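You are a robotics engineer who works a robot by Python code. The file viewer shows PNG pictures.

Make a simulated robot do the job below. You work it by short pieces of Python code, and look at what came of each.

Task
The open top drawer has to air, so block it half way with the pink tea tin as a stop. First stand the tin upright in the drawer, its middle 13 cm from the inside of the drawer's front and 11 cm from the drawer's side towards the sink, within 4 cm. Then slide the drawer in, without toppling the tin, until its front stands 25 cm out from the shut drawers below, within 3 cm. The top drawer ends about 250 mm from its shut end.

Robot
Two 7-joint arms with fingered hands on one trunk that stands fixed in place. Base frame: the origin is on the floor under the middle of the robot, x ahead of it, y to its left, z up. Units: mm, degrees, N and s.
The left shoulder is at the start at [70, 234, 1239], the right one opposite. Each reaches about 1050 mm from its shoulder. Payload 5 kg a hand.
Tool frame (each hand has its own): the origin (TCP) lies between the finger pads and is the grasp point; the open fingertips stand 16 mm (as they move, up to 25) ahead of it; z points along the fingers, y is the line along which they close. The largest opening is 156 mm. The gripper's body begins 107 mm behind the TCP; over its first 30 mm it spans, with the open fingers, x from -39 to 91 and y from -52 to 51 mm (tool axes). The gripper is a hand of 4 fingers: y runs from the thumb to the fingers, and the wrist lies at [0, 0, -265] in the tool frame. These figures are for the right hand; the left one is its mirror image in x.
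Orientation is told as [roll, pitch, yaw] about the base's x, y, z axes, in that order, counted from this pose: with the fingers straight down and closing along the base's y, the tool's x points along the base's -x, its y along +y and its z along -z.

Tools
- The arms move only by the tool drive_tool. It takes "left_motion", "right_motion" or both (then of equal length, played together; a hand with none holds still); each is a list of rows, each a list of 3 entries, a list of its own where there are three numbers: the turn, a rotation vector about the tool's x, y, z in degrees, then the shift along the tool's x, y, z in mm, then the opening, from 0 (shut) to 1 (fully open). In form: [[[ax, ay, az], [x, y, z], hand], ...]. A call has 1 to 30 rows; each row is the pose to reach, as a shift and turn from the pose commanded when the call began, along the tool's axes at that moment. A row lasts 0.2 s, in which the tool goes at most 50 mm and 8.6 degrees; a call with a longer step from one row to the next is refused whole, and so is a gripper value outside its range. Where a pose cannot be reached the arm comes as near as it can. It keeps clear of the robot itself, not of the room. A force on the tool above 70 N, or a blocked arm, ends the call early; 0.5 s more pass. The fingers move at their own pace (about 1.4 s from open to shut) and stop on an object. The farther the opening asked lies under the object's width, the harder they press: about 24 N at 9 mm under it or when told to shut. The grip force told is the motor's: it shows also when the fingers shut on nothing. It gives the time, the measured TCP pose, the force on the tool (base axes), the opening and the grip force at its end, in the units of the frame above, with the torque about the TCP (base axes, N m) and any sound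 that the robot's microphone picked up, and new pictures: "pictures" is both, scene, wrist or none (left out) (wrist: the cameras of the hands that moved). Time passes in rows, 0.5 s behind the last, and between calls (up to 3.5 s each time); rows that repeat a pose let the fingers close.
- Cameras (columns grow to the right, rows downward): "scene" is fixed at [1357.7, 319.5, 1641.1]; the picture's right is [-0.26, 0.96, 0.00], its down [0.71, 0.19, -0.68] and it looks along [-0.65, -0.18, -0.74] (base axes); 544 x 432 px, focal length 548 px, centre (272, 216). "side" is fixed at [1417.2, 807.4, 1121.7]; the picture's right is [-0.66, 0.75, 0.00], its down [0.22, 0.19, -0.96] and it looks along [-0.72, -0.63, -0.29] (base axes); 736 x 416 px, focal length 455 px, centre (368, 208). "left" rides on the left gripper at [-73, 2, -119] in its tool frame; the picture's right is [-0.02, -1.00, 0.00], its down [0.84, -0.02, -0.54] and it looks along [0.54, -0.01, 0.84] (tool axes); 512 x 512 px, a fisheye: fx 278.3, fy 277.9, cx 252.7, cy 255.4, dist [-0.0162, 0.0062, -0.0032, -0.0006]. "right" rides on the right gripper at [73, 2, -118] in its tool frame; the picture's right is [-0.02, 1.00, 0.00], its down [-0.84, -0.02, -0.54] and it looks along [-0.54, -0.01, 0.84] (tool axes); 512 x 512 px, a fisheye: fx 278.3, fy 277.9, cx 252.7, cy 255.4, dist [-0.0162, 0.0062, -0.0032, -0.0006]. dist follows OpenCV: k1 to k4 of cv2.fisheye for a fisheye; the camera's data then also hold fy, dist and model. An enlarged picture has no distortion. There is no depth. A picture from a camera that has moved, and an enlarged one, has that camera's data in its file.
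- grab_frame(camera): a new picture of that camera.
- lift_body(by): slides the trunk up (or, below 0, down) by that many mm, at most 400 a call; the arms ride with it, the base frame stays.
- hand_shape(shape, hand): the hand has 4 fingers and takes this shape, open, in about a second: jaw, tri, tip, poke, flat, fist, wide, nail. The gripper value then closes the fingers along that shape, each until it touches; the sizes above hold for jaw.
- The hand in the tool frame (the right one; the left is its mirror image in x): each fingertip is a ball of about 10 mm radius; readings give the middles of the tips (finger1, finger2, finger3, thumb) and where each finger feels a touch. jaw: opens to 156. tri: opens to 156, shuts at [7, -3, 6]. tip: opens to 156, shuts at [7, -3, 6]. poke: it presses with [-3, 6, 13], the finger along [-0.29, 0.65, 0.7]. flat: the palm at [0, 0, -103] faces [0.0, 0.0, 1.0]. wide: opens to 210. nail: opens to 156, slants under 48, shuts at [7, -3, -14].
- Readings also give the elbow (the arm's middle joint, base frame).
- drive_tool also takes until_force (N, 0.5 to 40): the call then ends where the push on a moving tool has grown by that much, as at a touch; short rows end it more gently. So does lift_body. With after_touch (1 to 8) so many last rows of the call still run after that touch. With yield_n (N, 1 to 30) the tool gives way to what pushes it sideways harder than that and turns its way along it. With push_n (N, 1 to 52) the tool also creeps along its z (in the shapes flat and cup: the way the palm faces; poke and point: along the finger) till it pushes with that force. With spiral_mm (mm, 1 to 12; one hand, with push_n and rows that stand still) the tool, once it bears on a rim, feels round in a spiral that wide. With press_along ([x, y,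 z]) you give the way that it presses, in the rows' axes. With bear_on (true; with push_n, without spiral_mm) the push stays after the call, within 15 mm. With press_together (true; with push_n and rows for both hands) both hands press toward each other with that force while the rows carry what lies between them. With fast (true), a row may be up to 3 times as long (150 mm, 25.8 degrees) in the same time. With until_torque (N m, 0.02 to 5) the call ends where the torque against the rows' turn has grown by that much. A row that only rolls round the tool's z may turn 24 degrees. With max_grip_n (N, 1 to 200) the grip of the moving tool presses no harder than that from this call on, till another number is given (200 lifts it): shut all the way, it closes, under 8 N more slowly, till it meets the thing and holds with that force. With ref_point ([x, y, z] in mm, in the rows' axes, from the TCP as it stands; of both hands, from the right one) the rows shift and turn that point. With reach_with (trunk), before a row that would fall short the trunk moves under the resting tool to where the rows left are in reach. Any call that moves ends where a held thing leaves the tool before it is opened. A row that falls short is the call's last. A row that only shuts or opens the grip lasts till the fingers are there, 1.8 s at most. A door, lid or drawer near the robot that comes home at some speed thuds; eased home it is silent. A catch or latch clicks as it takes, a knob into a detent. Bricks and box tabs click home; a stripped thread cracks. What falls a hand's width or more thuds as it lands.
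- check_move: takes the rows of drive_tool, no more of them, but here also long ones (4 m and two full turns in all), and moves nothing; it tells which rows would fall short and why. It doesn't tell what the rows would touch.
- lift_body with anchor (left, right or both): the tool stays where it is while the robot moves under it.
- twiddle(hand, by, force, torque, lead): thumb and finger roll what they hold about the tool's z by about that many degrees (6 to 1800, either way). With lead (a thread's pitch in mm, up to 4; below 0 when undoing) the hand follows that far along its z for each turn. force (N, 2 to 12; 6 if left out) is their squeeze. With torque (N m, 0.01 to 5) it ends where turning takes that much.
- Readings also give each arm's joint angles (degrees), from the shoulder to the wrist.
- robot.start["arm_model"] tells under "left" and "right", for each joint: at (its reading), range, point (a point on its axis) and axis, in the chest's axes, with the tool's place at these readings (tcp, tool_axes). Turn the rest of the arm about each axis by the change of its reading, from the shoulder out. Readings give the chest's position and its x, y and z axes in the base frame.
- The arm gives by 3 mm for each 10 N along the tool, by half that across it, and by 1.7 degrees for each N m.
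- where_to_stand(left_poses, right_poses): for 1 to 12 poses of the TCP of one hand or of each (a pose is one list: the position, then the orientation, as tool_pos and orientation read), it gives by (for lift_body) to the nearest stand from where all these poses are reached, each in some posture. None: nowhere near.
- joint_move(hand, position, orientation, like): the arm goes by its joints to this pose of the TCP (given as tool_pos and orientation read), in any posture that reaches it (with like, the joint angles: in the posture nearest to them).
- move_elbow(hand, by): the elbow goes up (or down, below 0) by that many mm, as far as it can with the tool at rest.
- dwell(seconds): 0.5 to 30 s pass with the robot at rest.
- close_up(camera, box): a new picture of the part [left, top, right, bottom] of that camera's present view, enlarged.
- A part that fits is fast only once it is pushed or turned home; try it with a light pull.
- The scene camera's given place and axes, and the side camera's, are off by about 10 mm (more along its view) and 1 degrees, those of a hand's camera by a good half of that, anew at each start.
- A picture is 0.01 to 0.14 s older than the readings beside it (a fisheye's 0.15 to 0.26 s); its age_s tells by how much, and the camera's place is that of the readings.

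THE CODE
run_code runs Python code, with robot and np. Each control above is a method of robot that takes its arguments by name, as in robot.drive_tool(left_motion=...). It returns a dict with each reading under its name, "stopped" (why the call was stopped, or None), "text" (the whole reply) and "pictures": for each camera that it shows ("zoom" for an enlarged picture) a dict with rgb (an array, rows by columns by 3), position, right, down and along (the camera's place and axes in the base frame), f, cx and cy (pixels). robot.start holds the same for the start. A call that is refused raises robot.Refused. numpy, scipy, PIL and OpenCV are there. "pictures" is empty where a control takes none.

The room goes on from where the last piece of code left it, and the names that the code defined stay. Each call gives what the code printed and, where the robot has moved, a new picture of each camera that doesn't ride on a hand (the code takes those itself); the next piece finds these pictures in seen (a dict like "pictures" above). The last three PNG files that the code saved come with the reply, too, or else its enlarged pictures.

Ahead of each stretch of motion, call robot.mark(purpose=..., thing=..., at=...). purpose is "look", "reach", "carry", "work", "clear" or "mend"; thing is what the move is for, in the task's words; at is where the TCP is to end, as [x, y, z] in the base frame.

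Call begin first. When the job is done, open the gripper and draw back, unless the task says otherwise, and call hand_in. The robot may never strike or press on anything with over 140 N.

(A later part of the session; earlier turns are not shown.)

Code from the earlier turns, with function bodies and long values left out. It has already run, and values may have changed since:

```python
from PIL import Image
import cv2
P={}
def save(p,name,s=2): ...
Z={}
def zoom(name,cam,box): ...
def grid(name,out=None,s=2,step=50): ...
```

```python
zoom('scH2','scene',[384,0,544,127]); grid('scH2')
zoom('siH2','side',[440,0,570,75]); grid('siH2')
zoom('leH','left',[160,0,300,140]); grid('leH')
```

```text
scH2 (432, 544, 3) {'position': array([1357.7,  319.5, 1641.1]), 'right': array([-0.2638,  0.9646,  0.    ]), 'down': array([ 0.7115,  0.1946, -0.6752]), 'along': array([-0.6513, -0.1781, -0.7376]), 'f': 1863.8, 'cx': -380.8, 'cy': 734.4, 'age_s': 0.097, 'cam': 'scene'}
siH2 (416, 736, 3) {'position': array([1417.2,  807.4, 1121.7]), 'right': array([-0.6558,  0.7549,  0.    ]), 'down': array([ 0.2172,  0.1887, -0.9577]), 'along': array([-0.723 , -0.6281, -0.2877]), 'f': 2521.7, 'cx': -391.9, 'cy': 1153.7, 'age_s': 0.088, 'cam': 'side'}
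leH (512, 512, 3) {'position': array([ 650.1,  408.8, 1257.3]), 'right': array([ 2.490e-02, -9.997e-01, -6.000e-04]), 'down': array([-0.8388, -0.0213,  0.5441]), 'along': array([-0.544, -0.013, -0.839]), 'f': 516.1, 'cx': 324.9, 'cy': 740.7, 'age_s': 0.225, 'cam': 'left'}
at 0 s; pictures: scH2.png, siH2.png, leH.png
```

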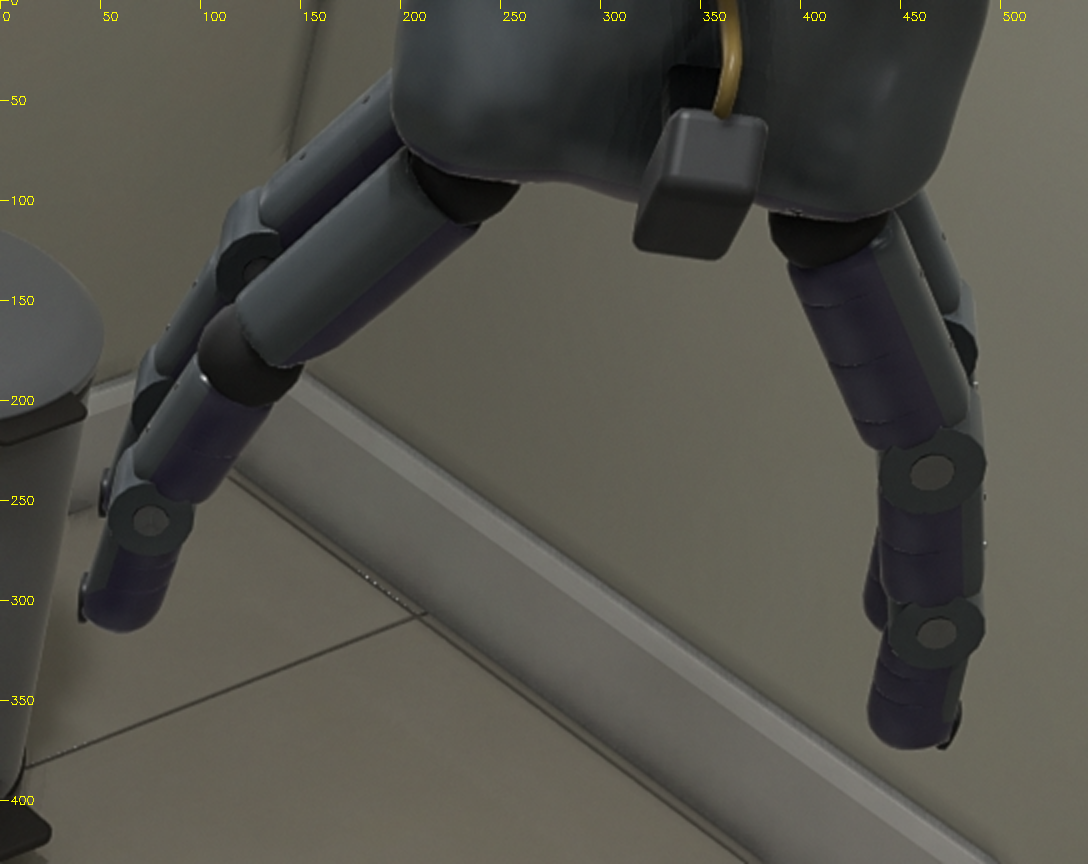

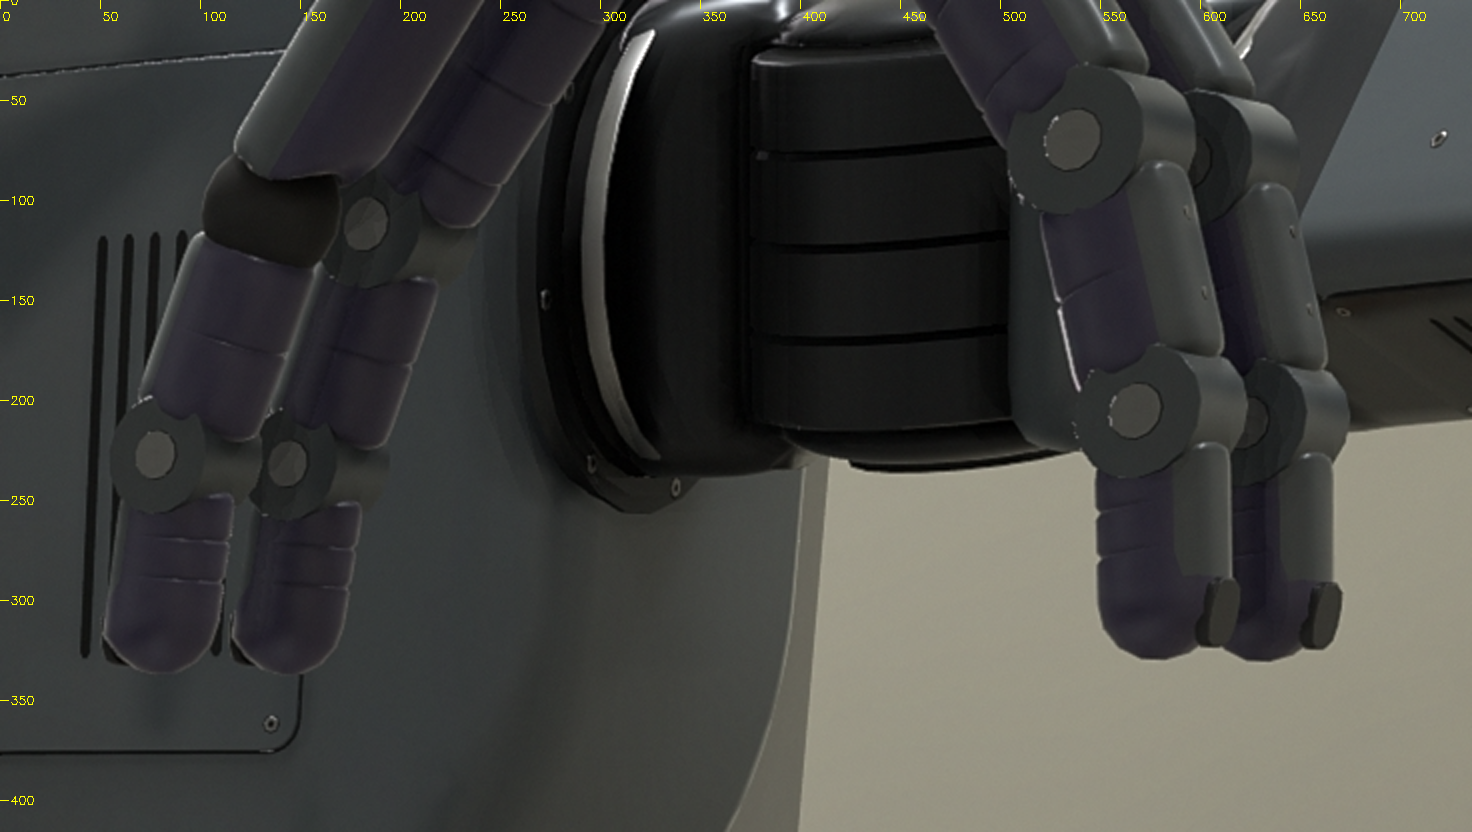

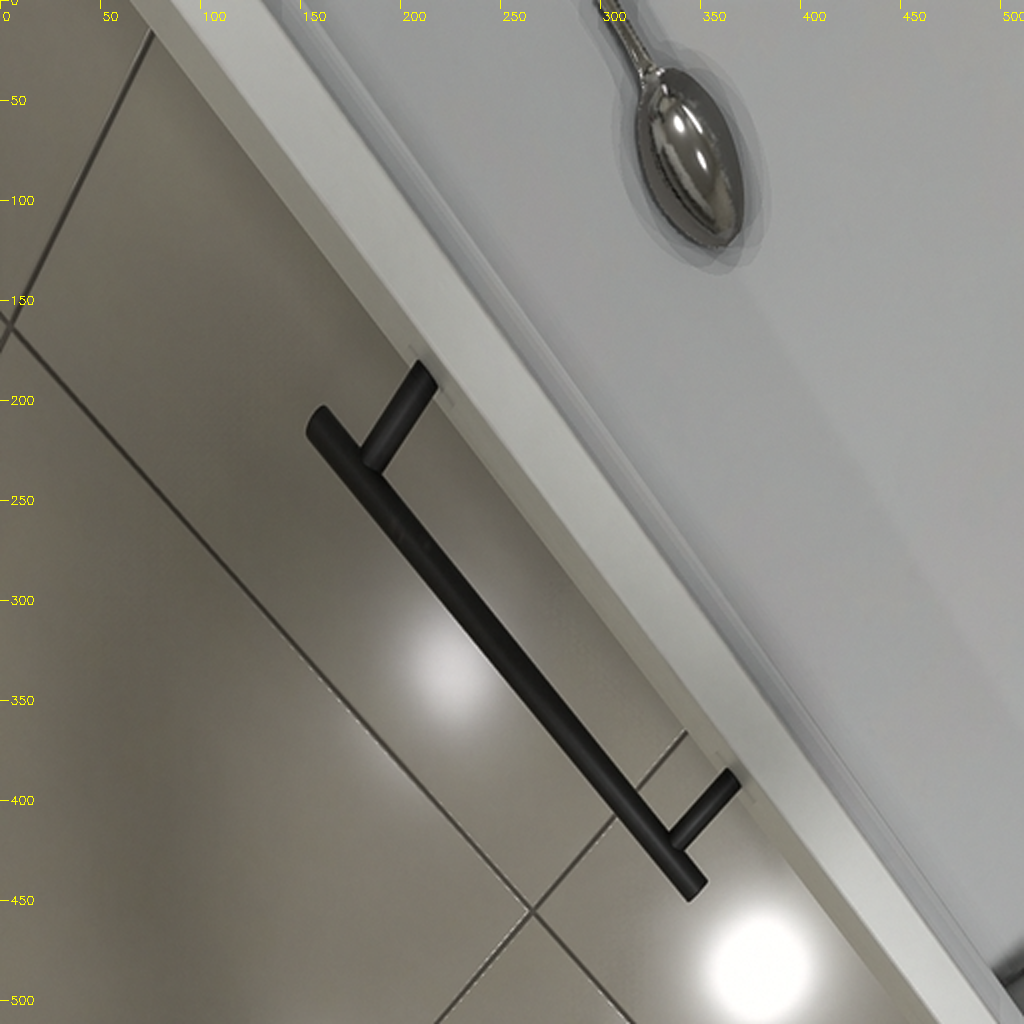

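```python
from scipy.optimize import least_squares
from scipy.spatial.transform import Rotation as Ro
R0=np.diag([-1.,1,-1])
def Rof(o): return Ro.from_euler('xyz',o,degrees=True).as_matrix()@R0
st=robot.start
def tips(r,h): return np.array(r[h+'_tool_pos'])+np.array(r[h+'_fingertips'])@Rof(r[h+'_orientation']).T
tr,tl=tips(st,'right'),tips(st,'left')
cams=['scene','side','left','right']
corr={c:np.zeros(6) for c in cams}
def campose(p,cr=None):
    c=(cr or corr)[p['cam']]
    R=np.array([p['right'],p['down'],p['along']]).T
    U,_,Vt=np.linalg.svd(R);R=U@Vt
    return p['position']+R@c[3:], R@Ro.from_rotvec(np.radians(c[:3])).as_matrix()
def proj(p,X,cr=None):
    C,R=campose(p,cr); x=(np.atleast_2d(X)-C)@R
    if p.get('model')=='fisheye':
        r=np.hypot(x[:,0],x[:,1]); th=np.arctan2(r,x[:,2]); k=p['dist']
        td=th*(1+k[0]*th**2+k[1]*th**4+k[2]*th**6+k[3]*th**8)
        uv=np.c_[p['f']*td*x[:,0]/r+p['cx'],p['fy']*td*x[:,1]/r+p['cy']]
    else: uv=np.c_[p['f']*x[:,0]/x[:,2]+p['cx'],p['f']*x[:,1]/x[:,2]+p['cy']]
    return uv if np.ndim(X)>1 else uv[0]
def ray(p,uv):
    C,R=campose(p)
    if p.get('model')=='fisheye':
        a=np.array([(uv[0]-p['cx'])/p['f'],(uv[1]-p['cy'])/p['fy']]); td=np.linalg.norm(a); th=td;k=p['dist']
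        for i in range(20): th=td/(1+k[0]*th**2+k[1]*th**4+k[2]*th**6+k[3]*th**8)
        d=np.r_[a/td*np.sin(th),np.cos(th)]
    else: d=np.array([(uv[0]-p['cx'])/p['f'],(uv[1]-p['cy'])/p['f'],1])
    d=R@d; return C,d/np.linalg.norm(d)
def onz(p,uv,z):
    C,d=ray(p,uv); return C+d*(z-C[2])/d[2]
def tri(obs):
    A=np.zeros((3,3));b=np.zeros(3)
    for p,uv in obs:
        C,d=ray(p,uv);M=np.eye(3)-np.outer(d,d);A+=M;b+=M@C
    X=np.linalg.solve(A,b); return X,[round(float(np.linalg.norm(np.cross(X-ray(p,uv)[0],ray(p,uv)[1]))),1) for p,uv in obs]
for c in cams: P[c]['cam']=c
fix=[('scH',(427,332),tr[1]),('scH',(460.5,281),tr[0]),('scH',(94.5,278.5),tr[2]),('scH',(136.5,229),tr[3]),
('siH',(171.5,325),tr[2]),('siH',(250,324.5),tr[3]),('siH',(426.5,326),tr[1]),('siH',(506,324.5),tr[0]),
('scH2',(62,295),tl[3]),('scH2',(456,353),tl[0]),
('siH2',(81.5,308),tl[3]),('siH2',(145,309),tl[2]),('siH2',(580,299),tl[0]),('siH2',(632,302),tl[1])]
obs={'PI':[('scA',(222.5,79.5)),('siA',(273,78.5)),('leA',(261,397.5)),('riA',(257.5,231))],
'PO':[('scA',(256,65)),('siA',(313,77.5)),('leA',(230,422)),('riA',(292.5,201.5))],
'BI':[('scA',(249.5,198.5)),('siA',(260,178)),('leA',(216.5,298.5)),('riA',(222,317.5))],
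'BF':[('scA',(237.5,296)),('siA',(255,330))],
'BI2':[('scB',(344,313)),('siB',(346,101))],
'PI2':[('scB',(516,375)),('siB',(424,93.5))],
'PO2':[('siB',(476,91))],'PB2':[('siB',(396,410))],'PB':[('riA',(110.5,257))]}
for k,o in obs.items():
    if len(o)>1: print(k,*tri([(Z[n],uv) for n,uv in o]))
def model(g):
    ox,oy,oz,a,W,e,t1,t2,h1,hf,hb=g
    u=np.array([np.cos(np.radians(a)),np.sin(np.radians(a)),0]);w=np.array([-u[1],u[0],0]);z=np.array([0,0,1.]);O=np.array([ox,oy,oz])
    f=lambda a,b,c:O+a*u+b*w+c*z
    return {'BI':f(0,0,0),'BF':f(0,0,-hf),'BI2':f(W,0,0),'PI':f(-e,t1,h1),'PO':f(-e,t2,h1),'PI2':f(W+e,t1,h1),'PO2':f(W+e,t2,h1),'PB2':f(W+e,t1,-hb),'PB':f(-e,t1,-hb)}
def res(x):
    cr={c:x[6*i:6*i+6] for i,c in enumerate(cams)}; M=model(x[24:]); r=[]
    for c in cams:
        s=1 if c in('scene','side') else .55
        r+=list(cr[c][:3]/(0.7*s))+list(cr[c][3:]/(np.array([7,7,12])*s*(1 if s==1 else .7)))
    for n,uv,X in fix:
        d=np.linalg.norm(X-Z[n]['position']); r+=list((proj(Z[n],X,cr)-uv)/Z[n]['f']*d/1.0)
    for k,o in obs.items():
        for n,uv in o:
            d=np.linalg.norm(M[k]-Z[n]['position']); r+=list((proj(Z[n],M[k],cr)-uv)/Z[n]['f']*d/0.6)
    return np.array(r)
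x0=np.r_[np.zeros(24),450,250,800,40,500,30,12,30,30,70,100]
s=least_squares(res,x0)
np.set_printoptions(precision=1,suppress=True,linewidth=150)
print(s.cost,s.fun);print(s.x[:24].reshape(4,6).round(2));print(s.x[24:]);print(np.sqrt(np.diag(np.linalg.inv(s.jac.T@s.jac)))[24:])
corr={c:s.x[6*i:6*i+6] for i,c in enumerate(cams)}
```

```text
PI [545.33675972 226.51045862 824.25401219] [7.7, 7.5, 4.3, 7.7]
PO [533.39115842 238.84242294 824.5303546 ] [7.8, 7.4, 4.1, 8.0]
BI [583.98260892 248.04196079 794.47480564] [8.0, 6.7, 4.4, 6.7]
BF [599.11053728 256.26344901 740.7131017 ] [1.7, 1.7]
BI2 [917.31302301 578.01552316 799.3153397 ] [2.5, 2.5]
PI2 [938.49580437 616.00000836 827.56594273] [3.0, 3.0]
19.6915812717729 [-0.3 -0.4  0.5 -0.4  0.3 -0.2 -0.9 -0.2  0.5  0.4  0.5  0.4  1.9 -0.2 -1.  -0.4 -1.6 -0.9 -0.  -0.8  0.7  0.6  1.4 -0.4 -0.4 -0.1 -0.8 -1.1  1.2
  0.1  0.8  1.   0.1 -0.1 -0.4 -0.  -0.1 -0.7 -0.2 -0.8 -1.4  0.5  1.7  0.1 -1.2  0.8 -0.1  0.7  1.3 -0.7 -0.8  0.2  0.  -0.3 -0.   0.6  0.2 -0.2
  0.6  0.9 -0.6 -0.1  0.2  0.6  0.  -0.   0.3  0.1 -0.  -0.5  0.3 -0.2 -0.3 -0.1 -0.2 -0.5 -0.5  0.3  0.7 -0.3 -0.2 -0.4 -1.1  0.2  0.5  0.5  1.1
 -0.  -0.   0.2 -0.3 -0.7 -0.7 -0.5]
[[-0.2 -0.2  0.3 -2.9  2.  -1.9]
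 [-0.6 -0.1  0.3  3.   3.8  5. ]
 [ 0.7 -0.1 -0.4 -1.  -4.3 -4.1]
 [-0.  -0.3  0.3  1.5  3.8 -1.7]]
[590.9 249.5 785.9  44.9 462.9  43.   12.3  29.6  29.4  67.3 100.5]
[1.5 0.9 1.  0.1 0.9 0.3 0.3 0.3 0.4 0.7 0.9]
at 0 s; pictures: none, as the robot has not moved
```

```python
g=s.x[24:].copy();O=g[:3];a=np.radians(g[3]);U=np.array([np.cos(a),np.sin(a),0]);Wd=np.array([-U[1],U[0],0]);Zv=np.array([0,0,1.])
def D(X): X=np.array(X); return np.array([(X-O)@U,(X-O)@Wd,X[2]])
def B(u,w,z): return np.array([O[0],O[1],0])+u*U+w*Wd+z*Zv
zoom('scT','scene',[60,170,180,290]); grid('scT')
zoom('siT','side',[190,120,290,200]); grid('siT')
zoom('siC','side',[140,300,330,416]); grid('siC')
zf=O[2]-g[9]
for n,uv in (('fork tip',(279,319)),('fork end',(321,416)),('spoon tip',(389,350)),('spoon end',(433,419))):
    print(n,D(onz(P['scene'],uv,zf+3)))
```

```text
scT (432, 544, 3) {'position': array([1357.7,  319.5, 1641.1]), 'right': array([-0.3,  1. ,  0. ]), 'down': array([ 0.7,  0.2, -0.7]), 'along': array([-0.7, -0.2, -0.7]), 'f': 1973.4, 'cx': 819.2, 'cy': 165.6, 'age_s': 0.097, 'cam': 'scene'}
siT (416, 736, 3) {'position': array([1417.2,  807.4, 1121.7]), 'right': array([-0.7,  0.8,  0. ]), 'down': array([ 0.2,  0.2, -1. ]), 'along': array([-0.7, -0.6, -0.3]), 'f': 2364.1, 'cx': 1033.6, 'cy': 457.6, 'age_s': 0.088, 'cam': 'side'}
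siC (416, 736, 3) {'position': array([1417.2,  807.4, 1121.7]), 'right': array([-0.7,  0.8,  0. ]), 'down': array([ 0.2,  0.2, -1. ]), 'along': array([-0.7, -0.6, -0.3]), 'f': 1630.4, 'cx': 845.0, 'cy': -329.9, 'age_s': 0.088, 'cam': 'side'}
fork tip [ 105.5 -209.3  721.6]
fork end [ 305.7 -243.2  721.6]
spoon tip [264.4 -66.2 721.6]
spoon end [404.4 -81.8 721.6]
at 0 s; pictures: scT.png, siT.png, siC.png
```

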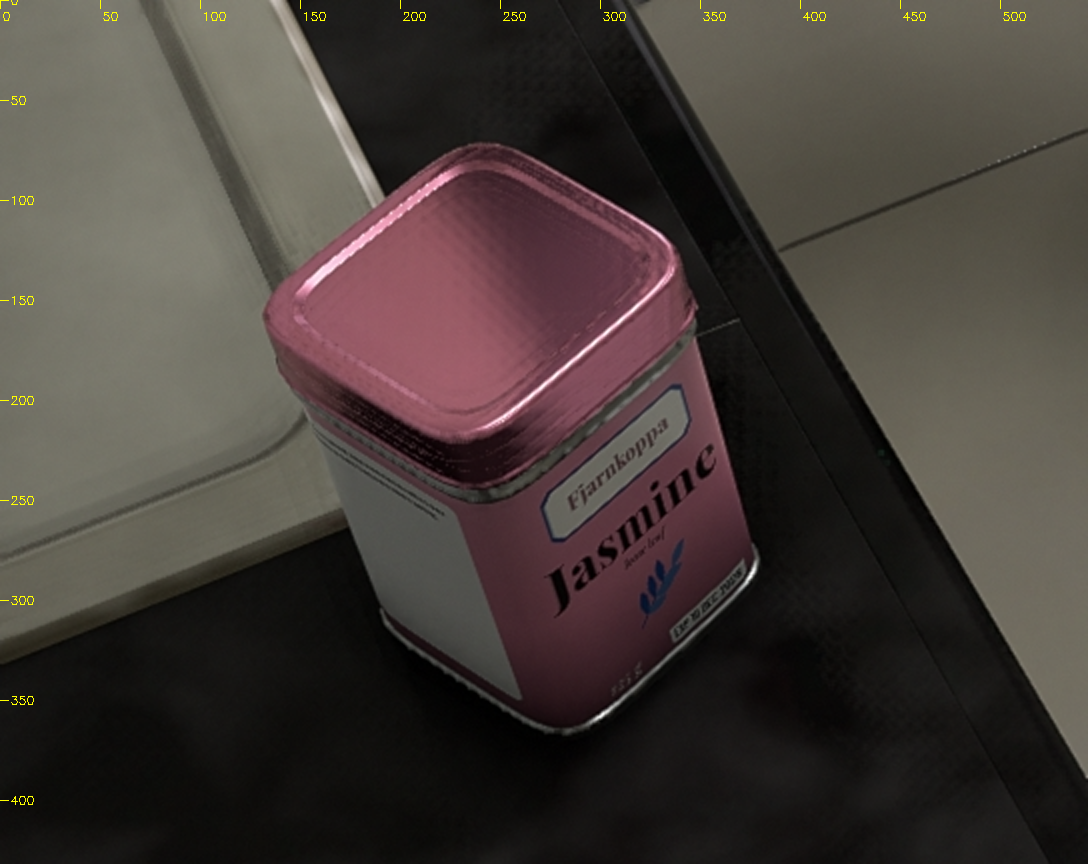

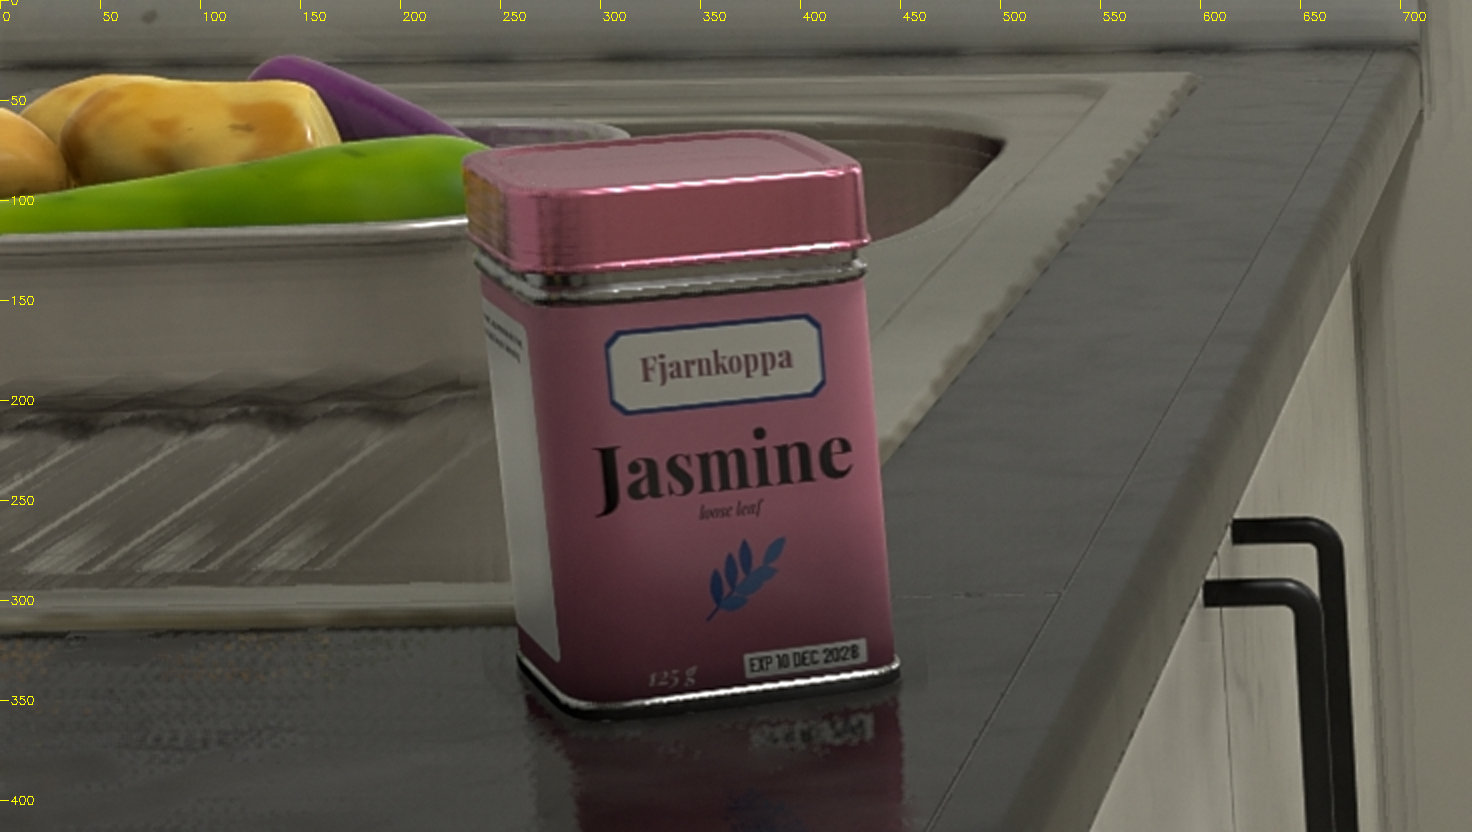

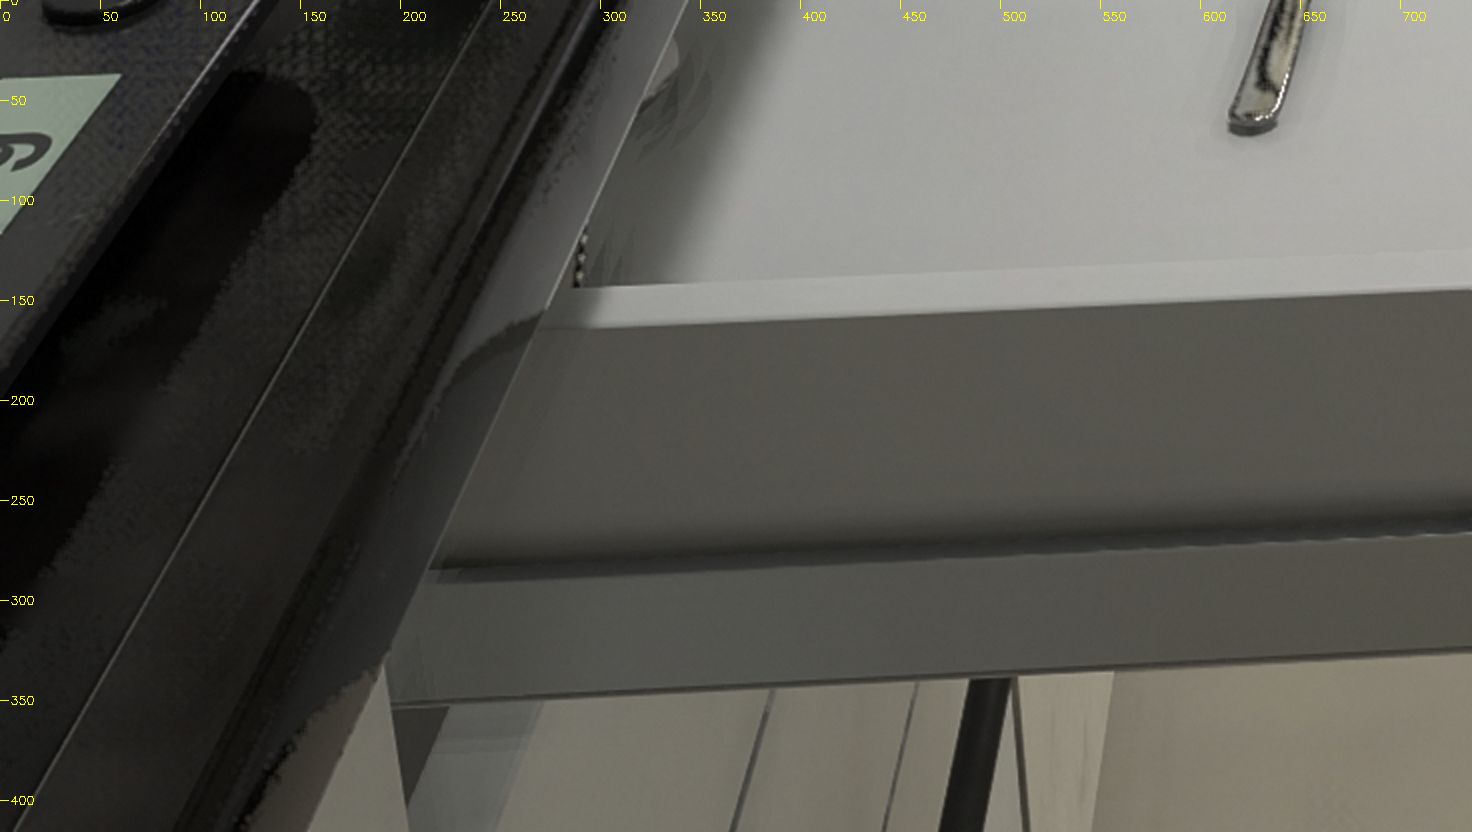

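```python
print('top',tri([(Z['scT'],(236,145)),(Z['siT'],(332,78)),(Z['riT'],(238,357))]))
print('stem',tri([(Z['scT'],(321,314)),(Z['siT'],(353.5,310))]))
print('label',tri([(Z['scT'],(260.5,350)),(Z['siT'],(279.5,330))]))
print('seam',tri([(Z['scT'],(369,159.5)),(Z['siT'],(530,297.5))]))
def rbox(cx,cy,ang,a,b,r,z,n=8):
    pts=[]
    for k,(sx,sy) in enumerate([(1,1),(-1,1),(-1,-1),(1,-1)]):
        for t in np.linspace(0,90,n):
            th=np.radians(90*k+t); pts.append([sx*(a/2-r)+r*np.cos(th),sy*(b/2-r)+r*np.sin(th)])
    pts=np.array(pts); c,s_=np.cos(np.radians(ang)),np.sin(np.radians(ang))
    return np.c_[cx+c*pts[:,0]-s_*pts[:,1],cy+s_*pts[:,0]+c*pts[:,1],np.full(len(pts),z)]
def pdist(poly,q):
    A=poly;Bb=np.roll(poly,-1,0);d=Bb-A;t=np.clip(((q-A)*d).sum(1)/((d*d).sum(1)+1e-9),0,1);return np.linalg.norm(A+t[:,None]*d-q,axis=1).min()
top={'scT':[(134,155),(150,133),(190,102),(225,76),(245,71),(270,80),(315,106),(337,128),(300,172),(262,207),(230,221),(200,213),(160,188)],
'riT':[(100,395),(110,416),(150,434),(230,453),(290,463),(315,450),(350,380),(379,322),(365,300),(280,272),(190,247),(160,252),(125,318)],
'siT':[(232,79),(260,72),(330,67),(380,65),(405,70),(429,82),(400,87),(340,92),(280,96),(250,90)]}
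bot={'scT':[(192,313),(230,342),(270,366),(295,365),(335,332),(375,295)],'siT':[(262,339),(280,356),(300,361),(370,353),(440,344)],'riT':[(180,84),(200,76),(270,95),(335,116),(353,132)]}
def rs(x):
    cx,cy,ang,a,b,r,zt,zb=x[:8];out=[]
    for i,n in enumerate(top):
        off=x[8+2*i:10+2*i]; sc=Z[n]['f']/np.linalg.norm(Z[n]['position']-[cx,cy,zt])
        pl=proj(Z[n],rbox(cx,cy,ang,a,b,r,zt))+off*sc; out+=[pdist(pl,np.array(q))/sc for q in top[n]]
        pl=proj(Z[n],rbox(cx,cy,ang,a,b,r,zb))+off*sc; out+=[pdist(pl,np.array(q))/sc for q in bot[n]]
    return np.r_[out,x[8:]/2]
sol=least_squares(rs,np.r_[810,-110,15,75,70,12,970,850,np.zeros(6)]);print(sol.x,sol.cost)
tin=sol.x[:8]; print(D([tin[0],tin[1],tin[7]]))
def over(n,polys,out):
    p=Z[n] if isinstance(n,str) else n;im=cv2.resize(p['rgb'],None,fx=2,fy=2,interpolation=cv2.INTER_CUBIC).copy()
    for pl in polys: cv2.polylines(im,[(proj(p,pl)*2).round().astype(np.int32)],True,(0,255,0),1)
    Image.fromarray(im).save(out)
for n in top: over(n,[rbox(*tin[:6],tin[6]),rbox(*tin[:6],tin[7])],n+'o.png')
```

```text
top (array([ 824. , -117.9,  963.7]), [1.9, 2.6, 1.9])
stem (array([846., -84., 870.]), [0.1, 0.1])
label (array([ 868.8, -107.7,  861.6]), [0.1, 0.1])
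seam (array([ 727.6, -115.1,  849.2]), [0.4, 0.4])
[ 826.5 -117.4   23.7   95.4   94.3   66.6  962.7  847.9    0.2   -1.5   -1.6   -1.1    0.3   -2.8] 24.305240228265667
[ -92.4 -426.   847.9]
at 0 s; pictures: scTo.png, riTo.png, siTo.png
```

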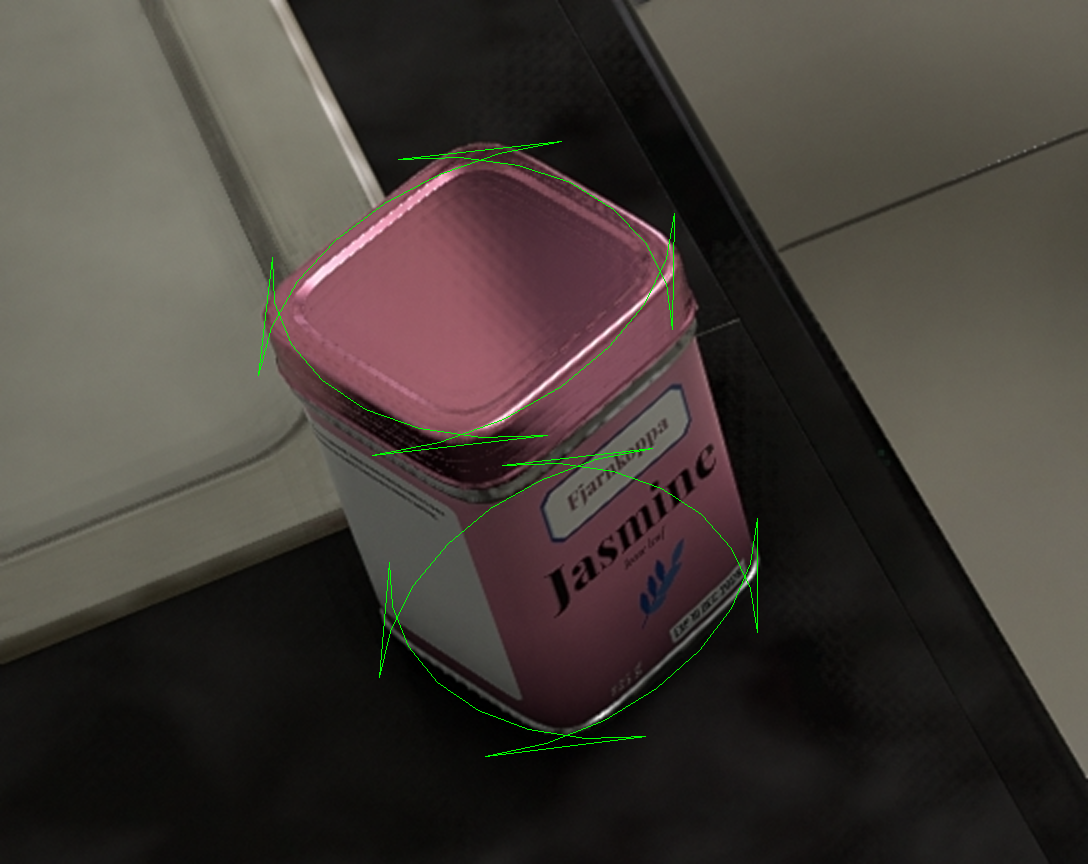

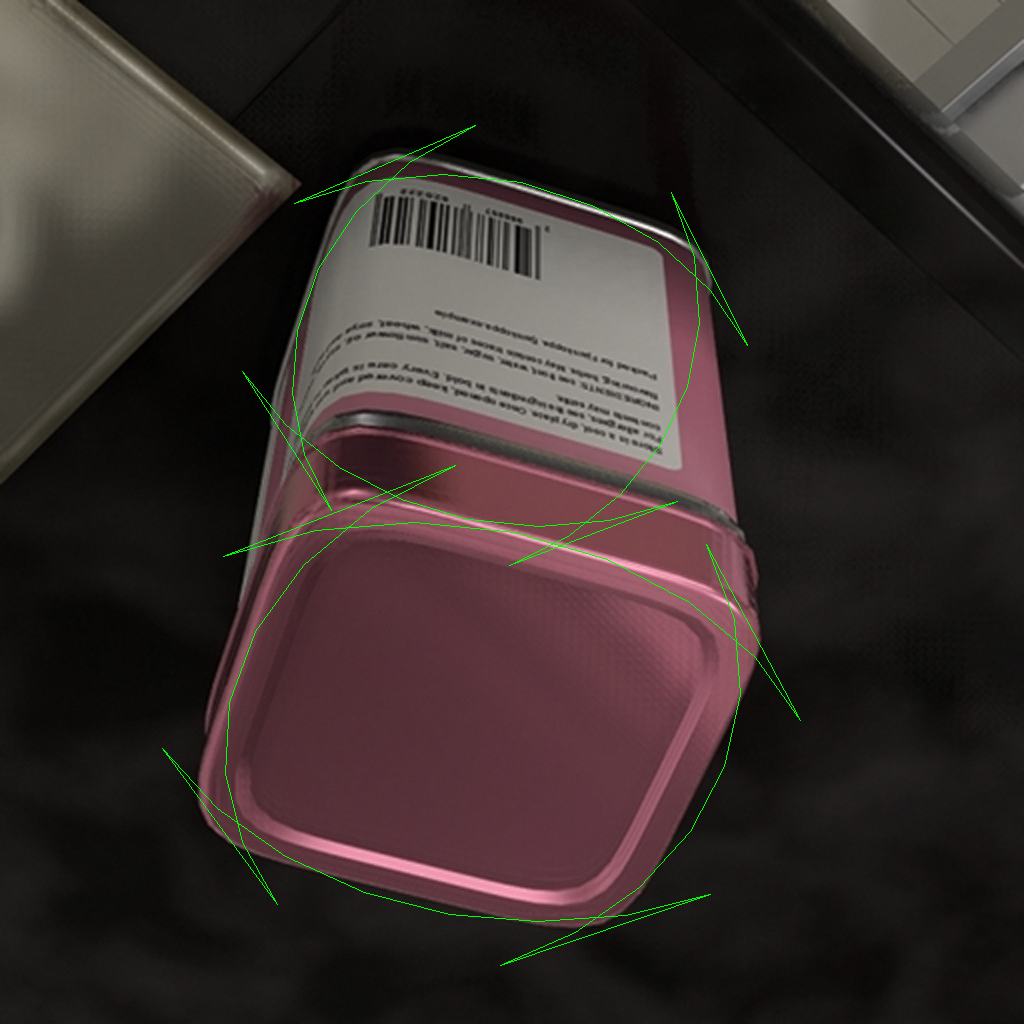

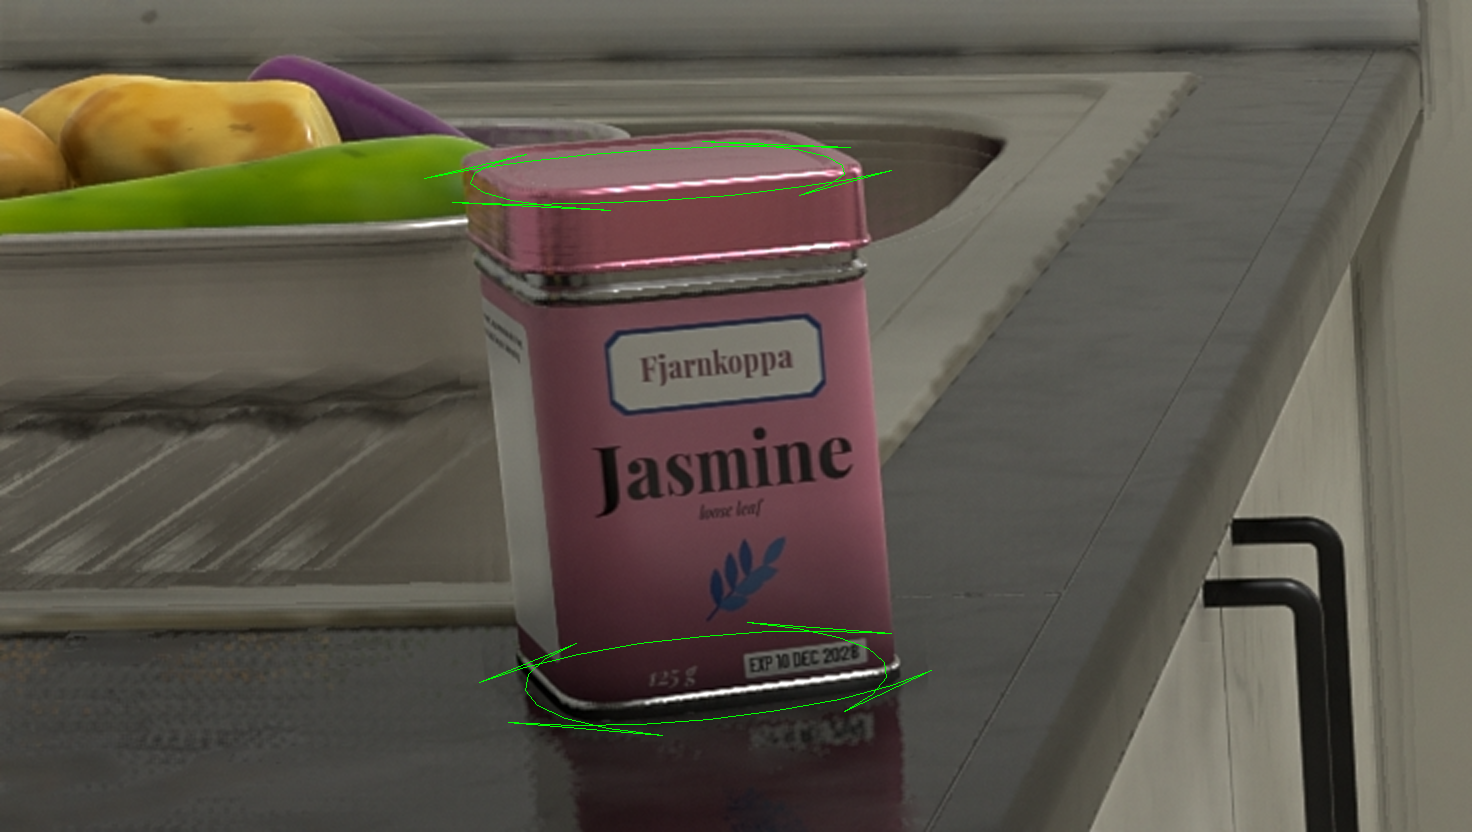

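```python
sol=least_squares(rs,np.r_[825,-117,-22,75,75,12,963,849,np.zeros(6)]);print(sol.x,sol.cost)
tin=sol.x[:8]; print(D([tin[0],tin[1],tin[7]]))
for n in top: over(n,[rbox(*tin[:6],tin[6]),rbox(*tin[:6],tin[7])],n+'o.png')
print('seam',D([727.6,-115.1,849.2]))
for uv in [(317,0),(390,126),(544,388)]: print('edge sc',D(onz(Z['scT'],uv,843)))
for uv in [(343,0),(274,153),(193,330)]: print('edge side bottom',D(onz(Z['siC'],uv,820)))
```

```text
[ 825.4 -117.8  -20.    76.9   75.8   15.7  962.7  847.2    0.1   -0.7   -0.9   -0.4   -0.3   -2.8] 12.394691291151064
[ -93.5 -425.6  847.2]
seam [-160.8 -354.6  849.2]
edge sc [-303.4 -333.4  843. ]
edge sc [-184.8 -333.8  843. ]
edge sc [  22.  -333.5  843. ]
edge side bottom [ 422.3 -336.3  820. ]
edge side bottom [ 520.5 -335.9  820. ]
edge side bottom [ 602.  -335.9  820. ]
at 0 s; pictures: scTo.png, riTo.png, siTo.png
```

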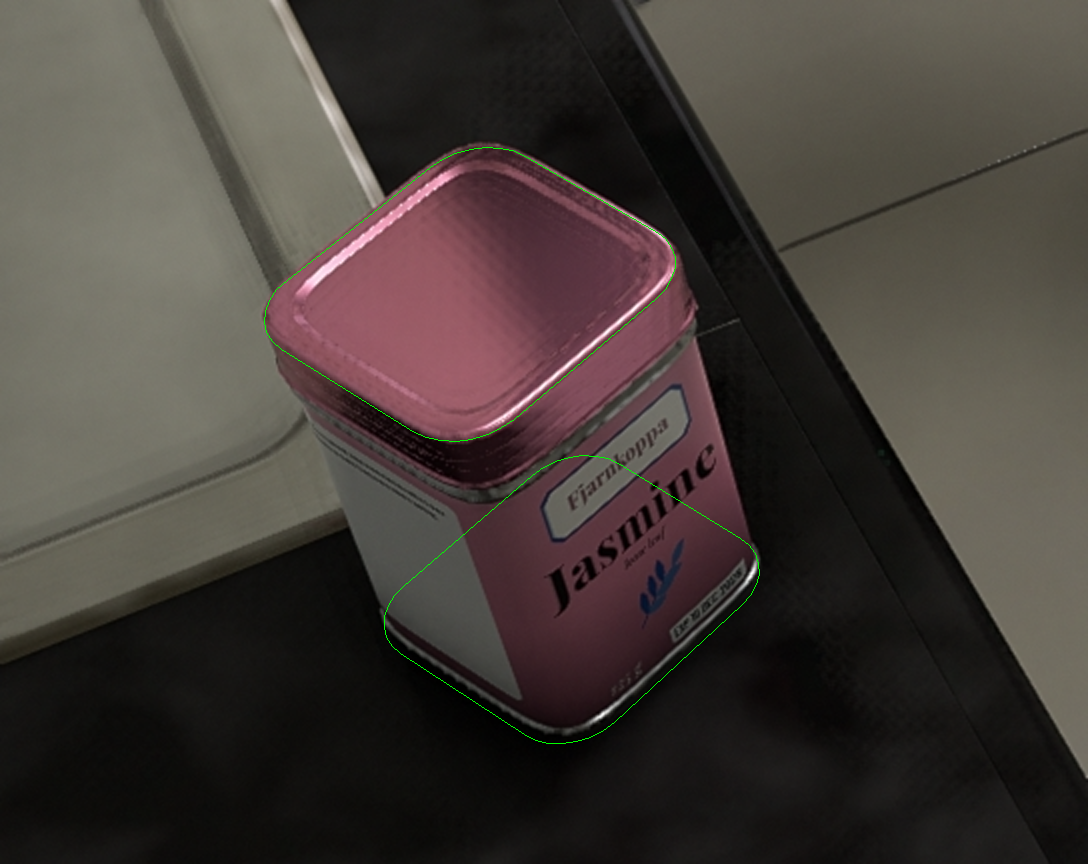

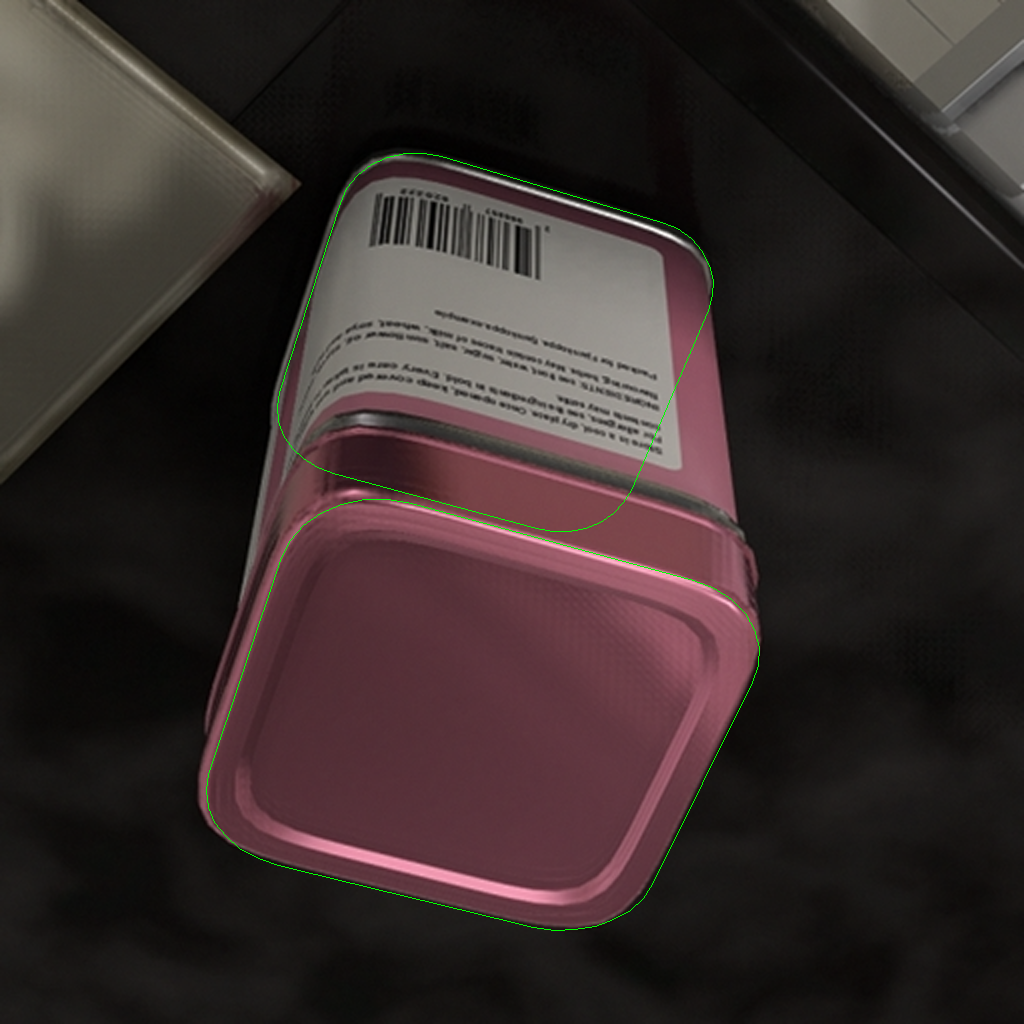

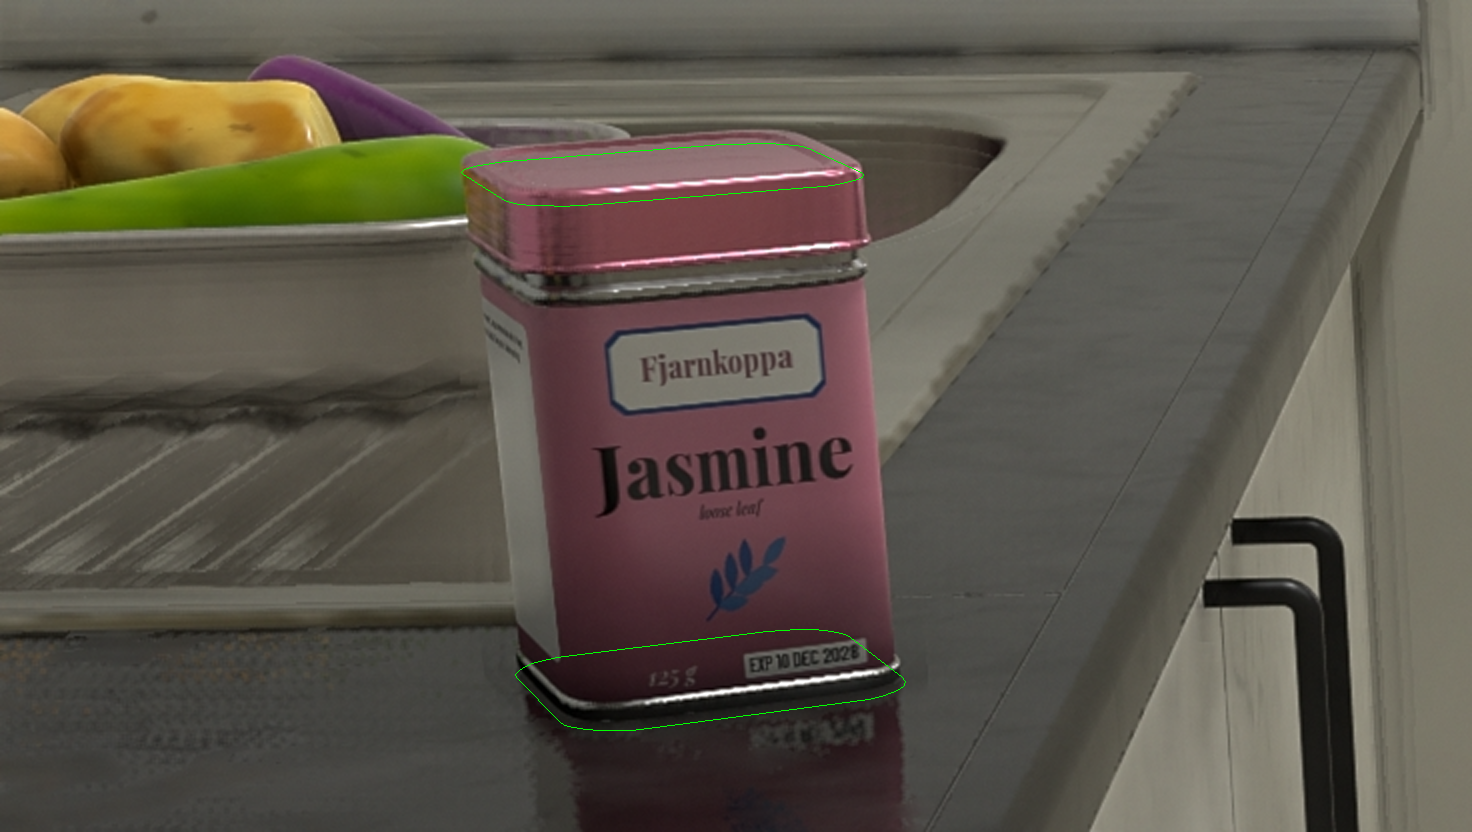

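```python
zoom('riC','right',[240,110,350,230]); grid('riC')
zoom('leC','left',[380,20,512,200]); grid('leC')
zoom('siD','side',[180,370,310,416]); grid('siD')
```

```text
riC (512, 512, 3) {'position': array([ 586.7, -102. , 1236.1]), 'right': array([ 0.,  1., -0.]), 'down': array([ 0.8, -0. ,  0.5]), 'along': array([ 0.5, -0. , -0.8]), 'f': 987.3, 'cx': 79.6, 'cy': 602.2, 'age_s': 0.229, 'cam': 'right'}
leC (512, 512, 3) {'position': array([ 650.1,  408.8, 1257.3]), 'right': array([ 0., -1., -0.]), 'down': array([-0.8, -0. ,  0.5]), 'along': array([-0.5, -0. , -0.8]), 'f': 265.9, 'cx': -58.4, 'cy': 569.9, 'age_s': 0.225, 'cam': 'left'}
siD (416, 736, 3) {'position': array([1417.2,  807.4, 1121.7]), 'right': array([-0.7,  0.8,  0. ]), 'down': array([ 0.2,  0.2, -1. ]), 'along': array([-0.7, -0.6, -0.3]), 'f': 2573.9, 'cx': 1064.4, 'cy': -761.6, 'age_s': 0.088, 'cam': 'side'}
at 0 s; pictures: riC.png, leC.png, siD.png
```

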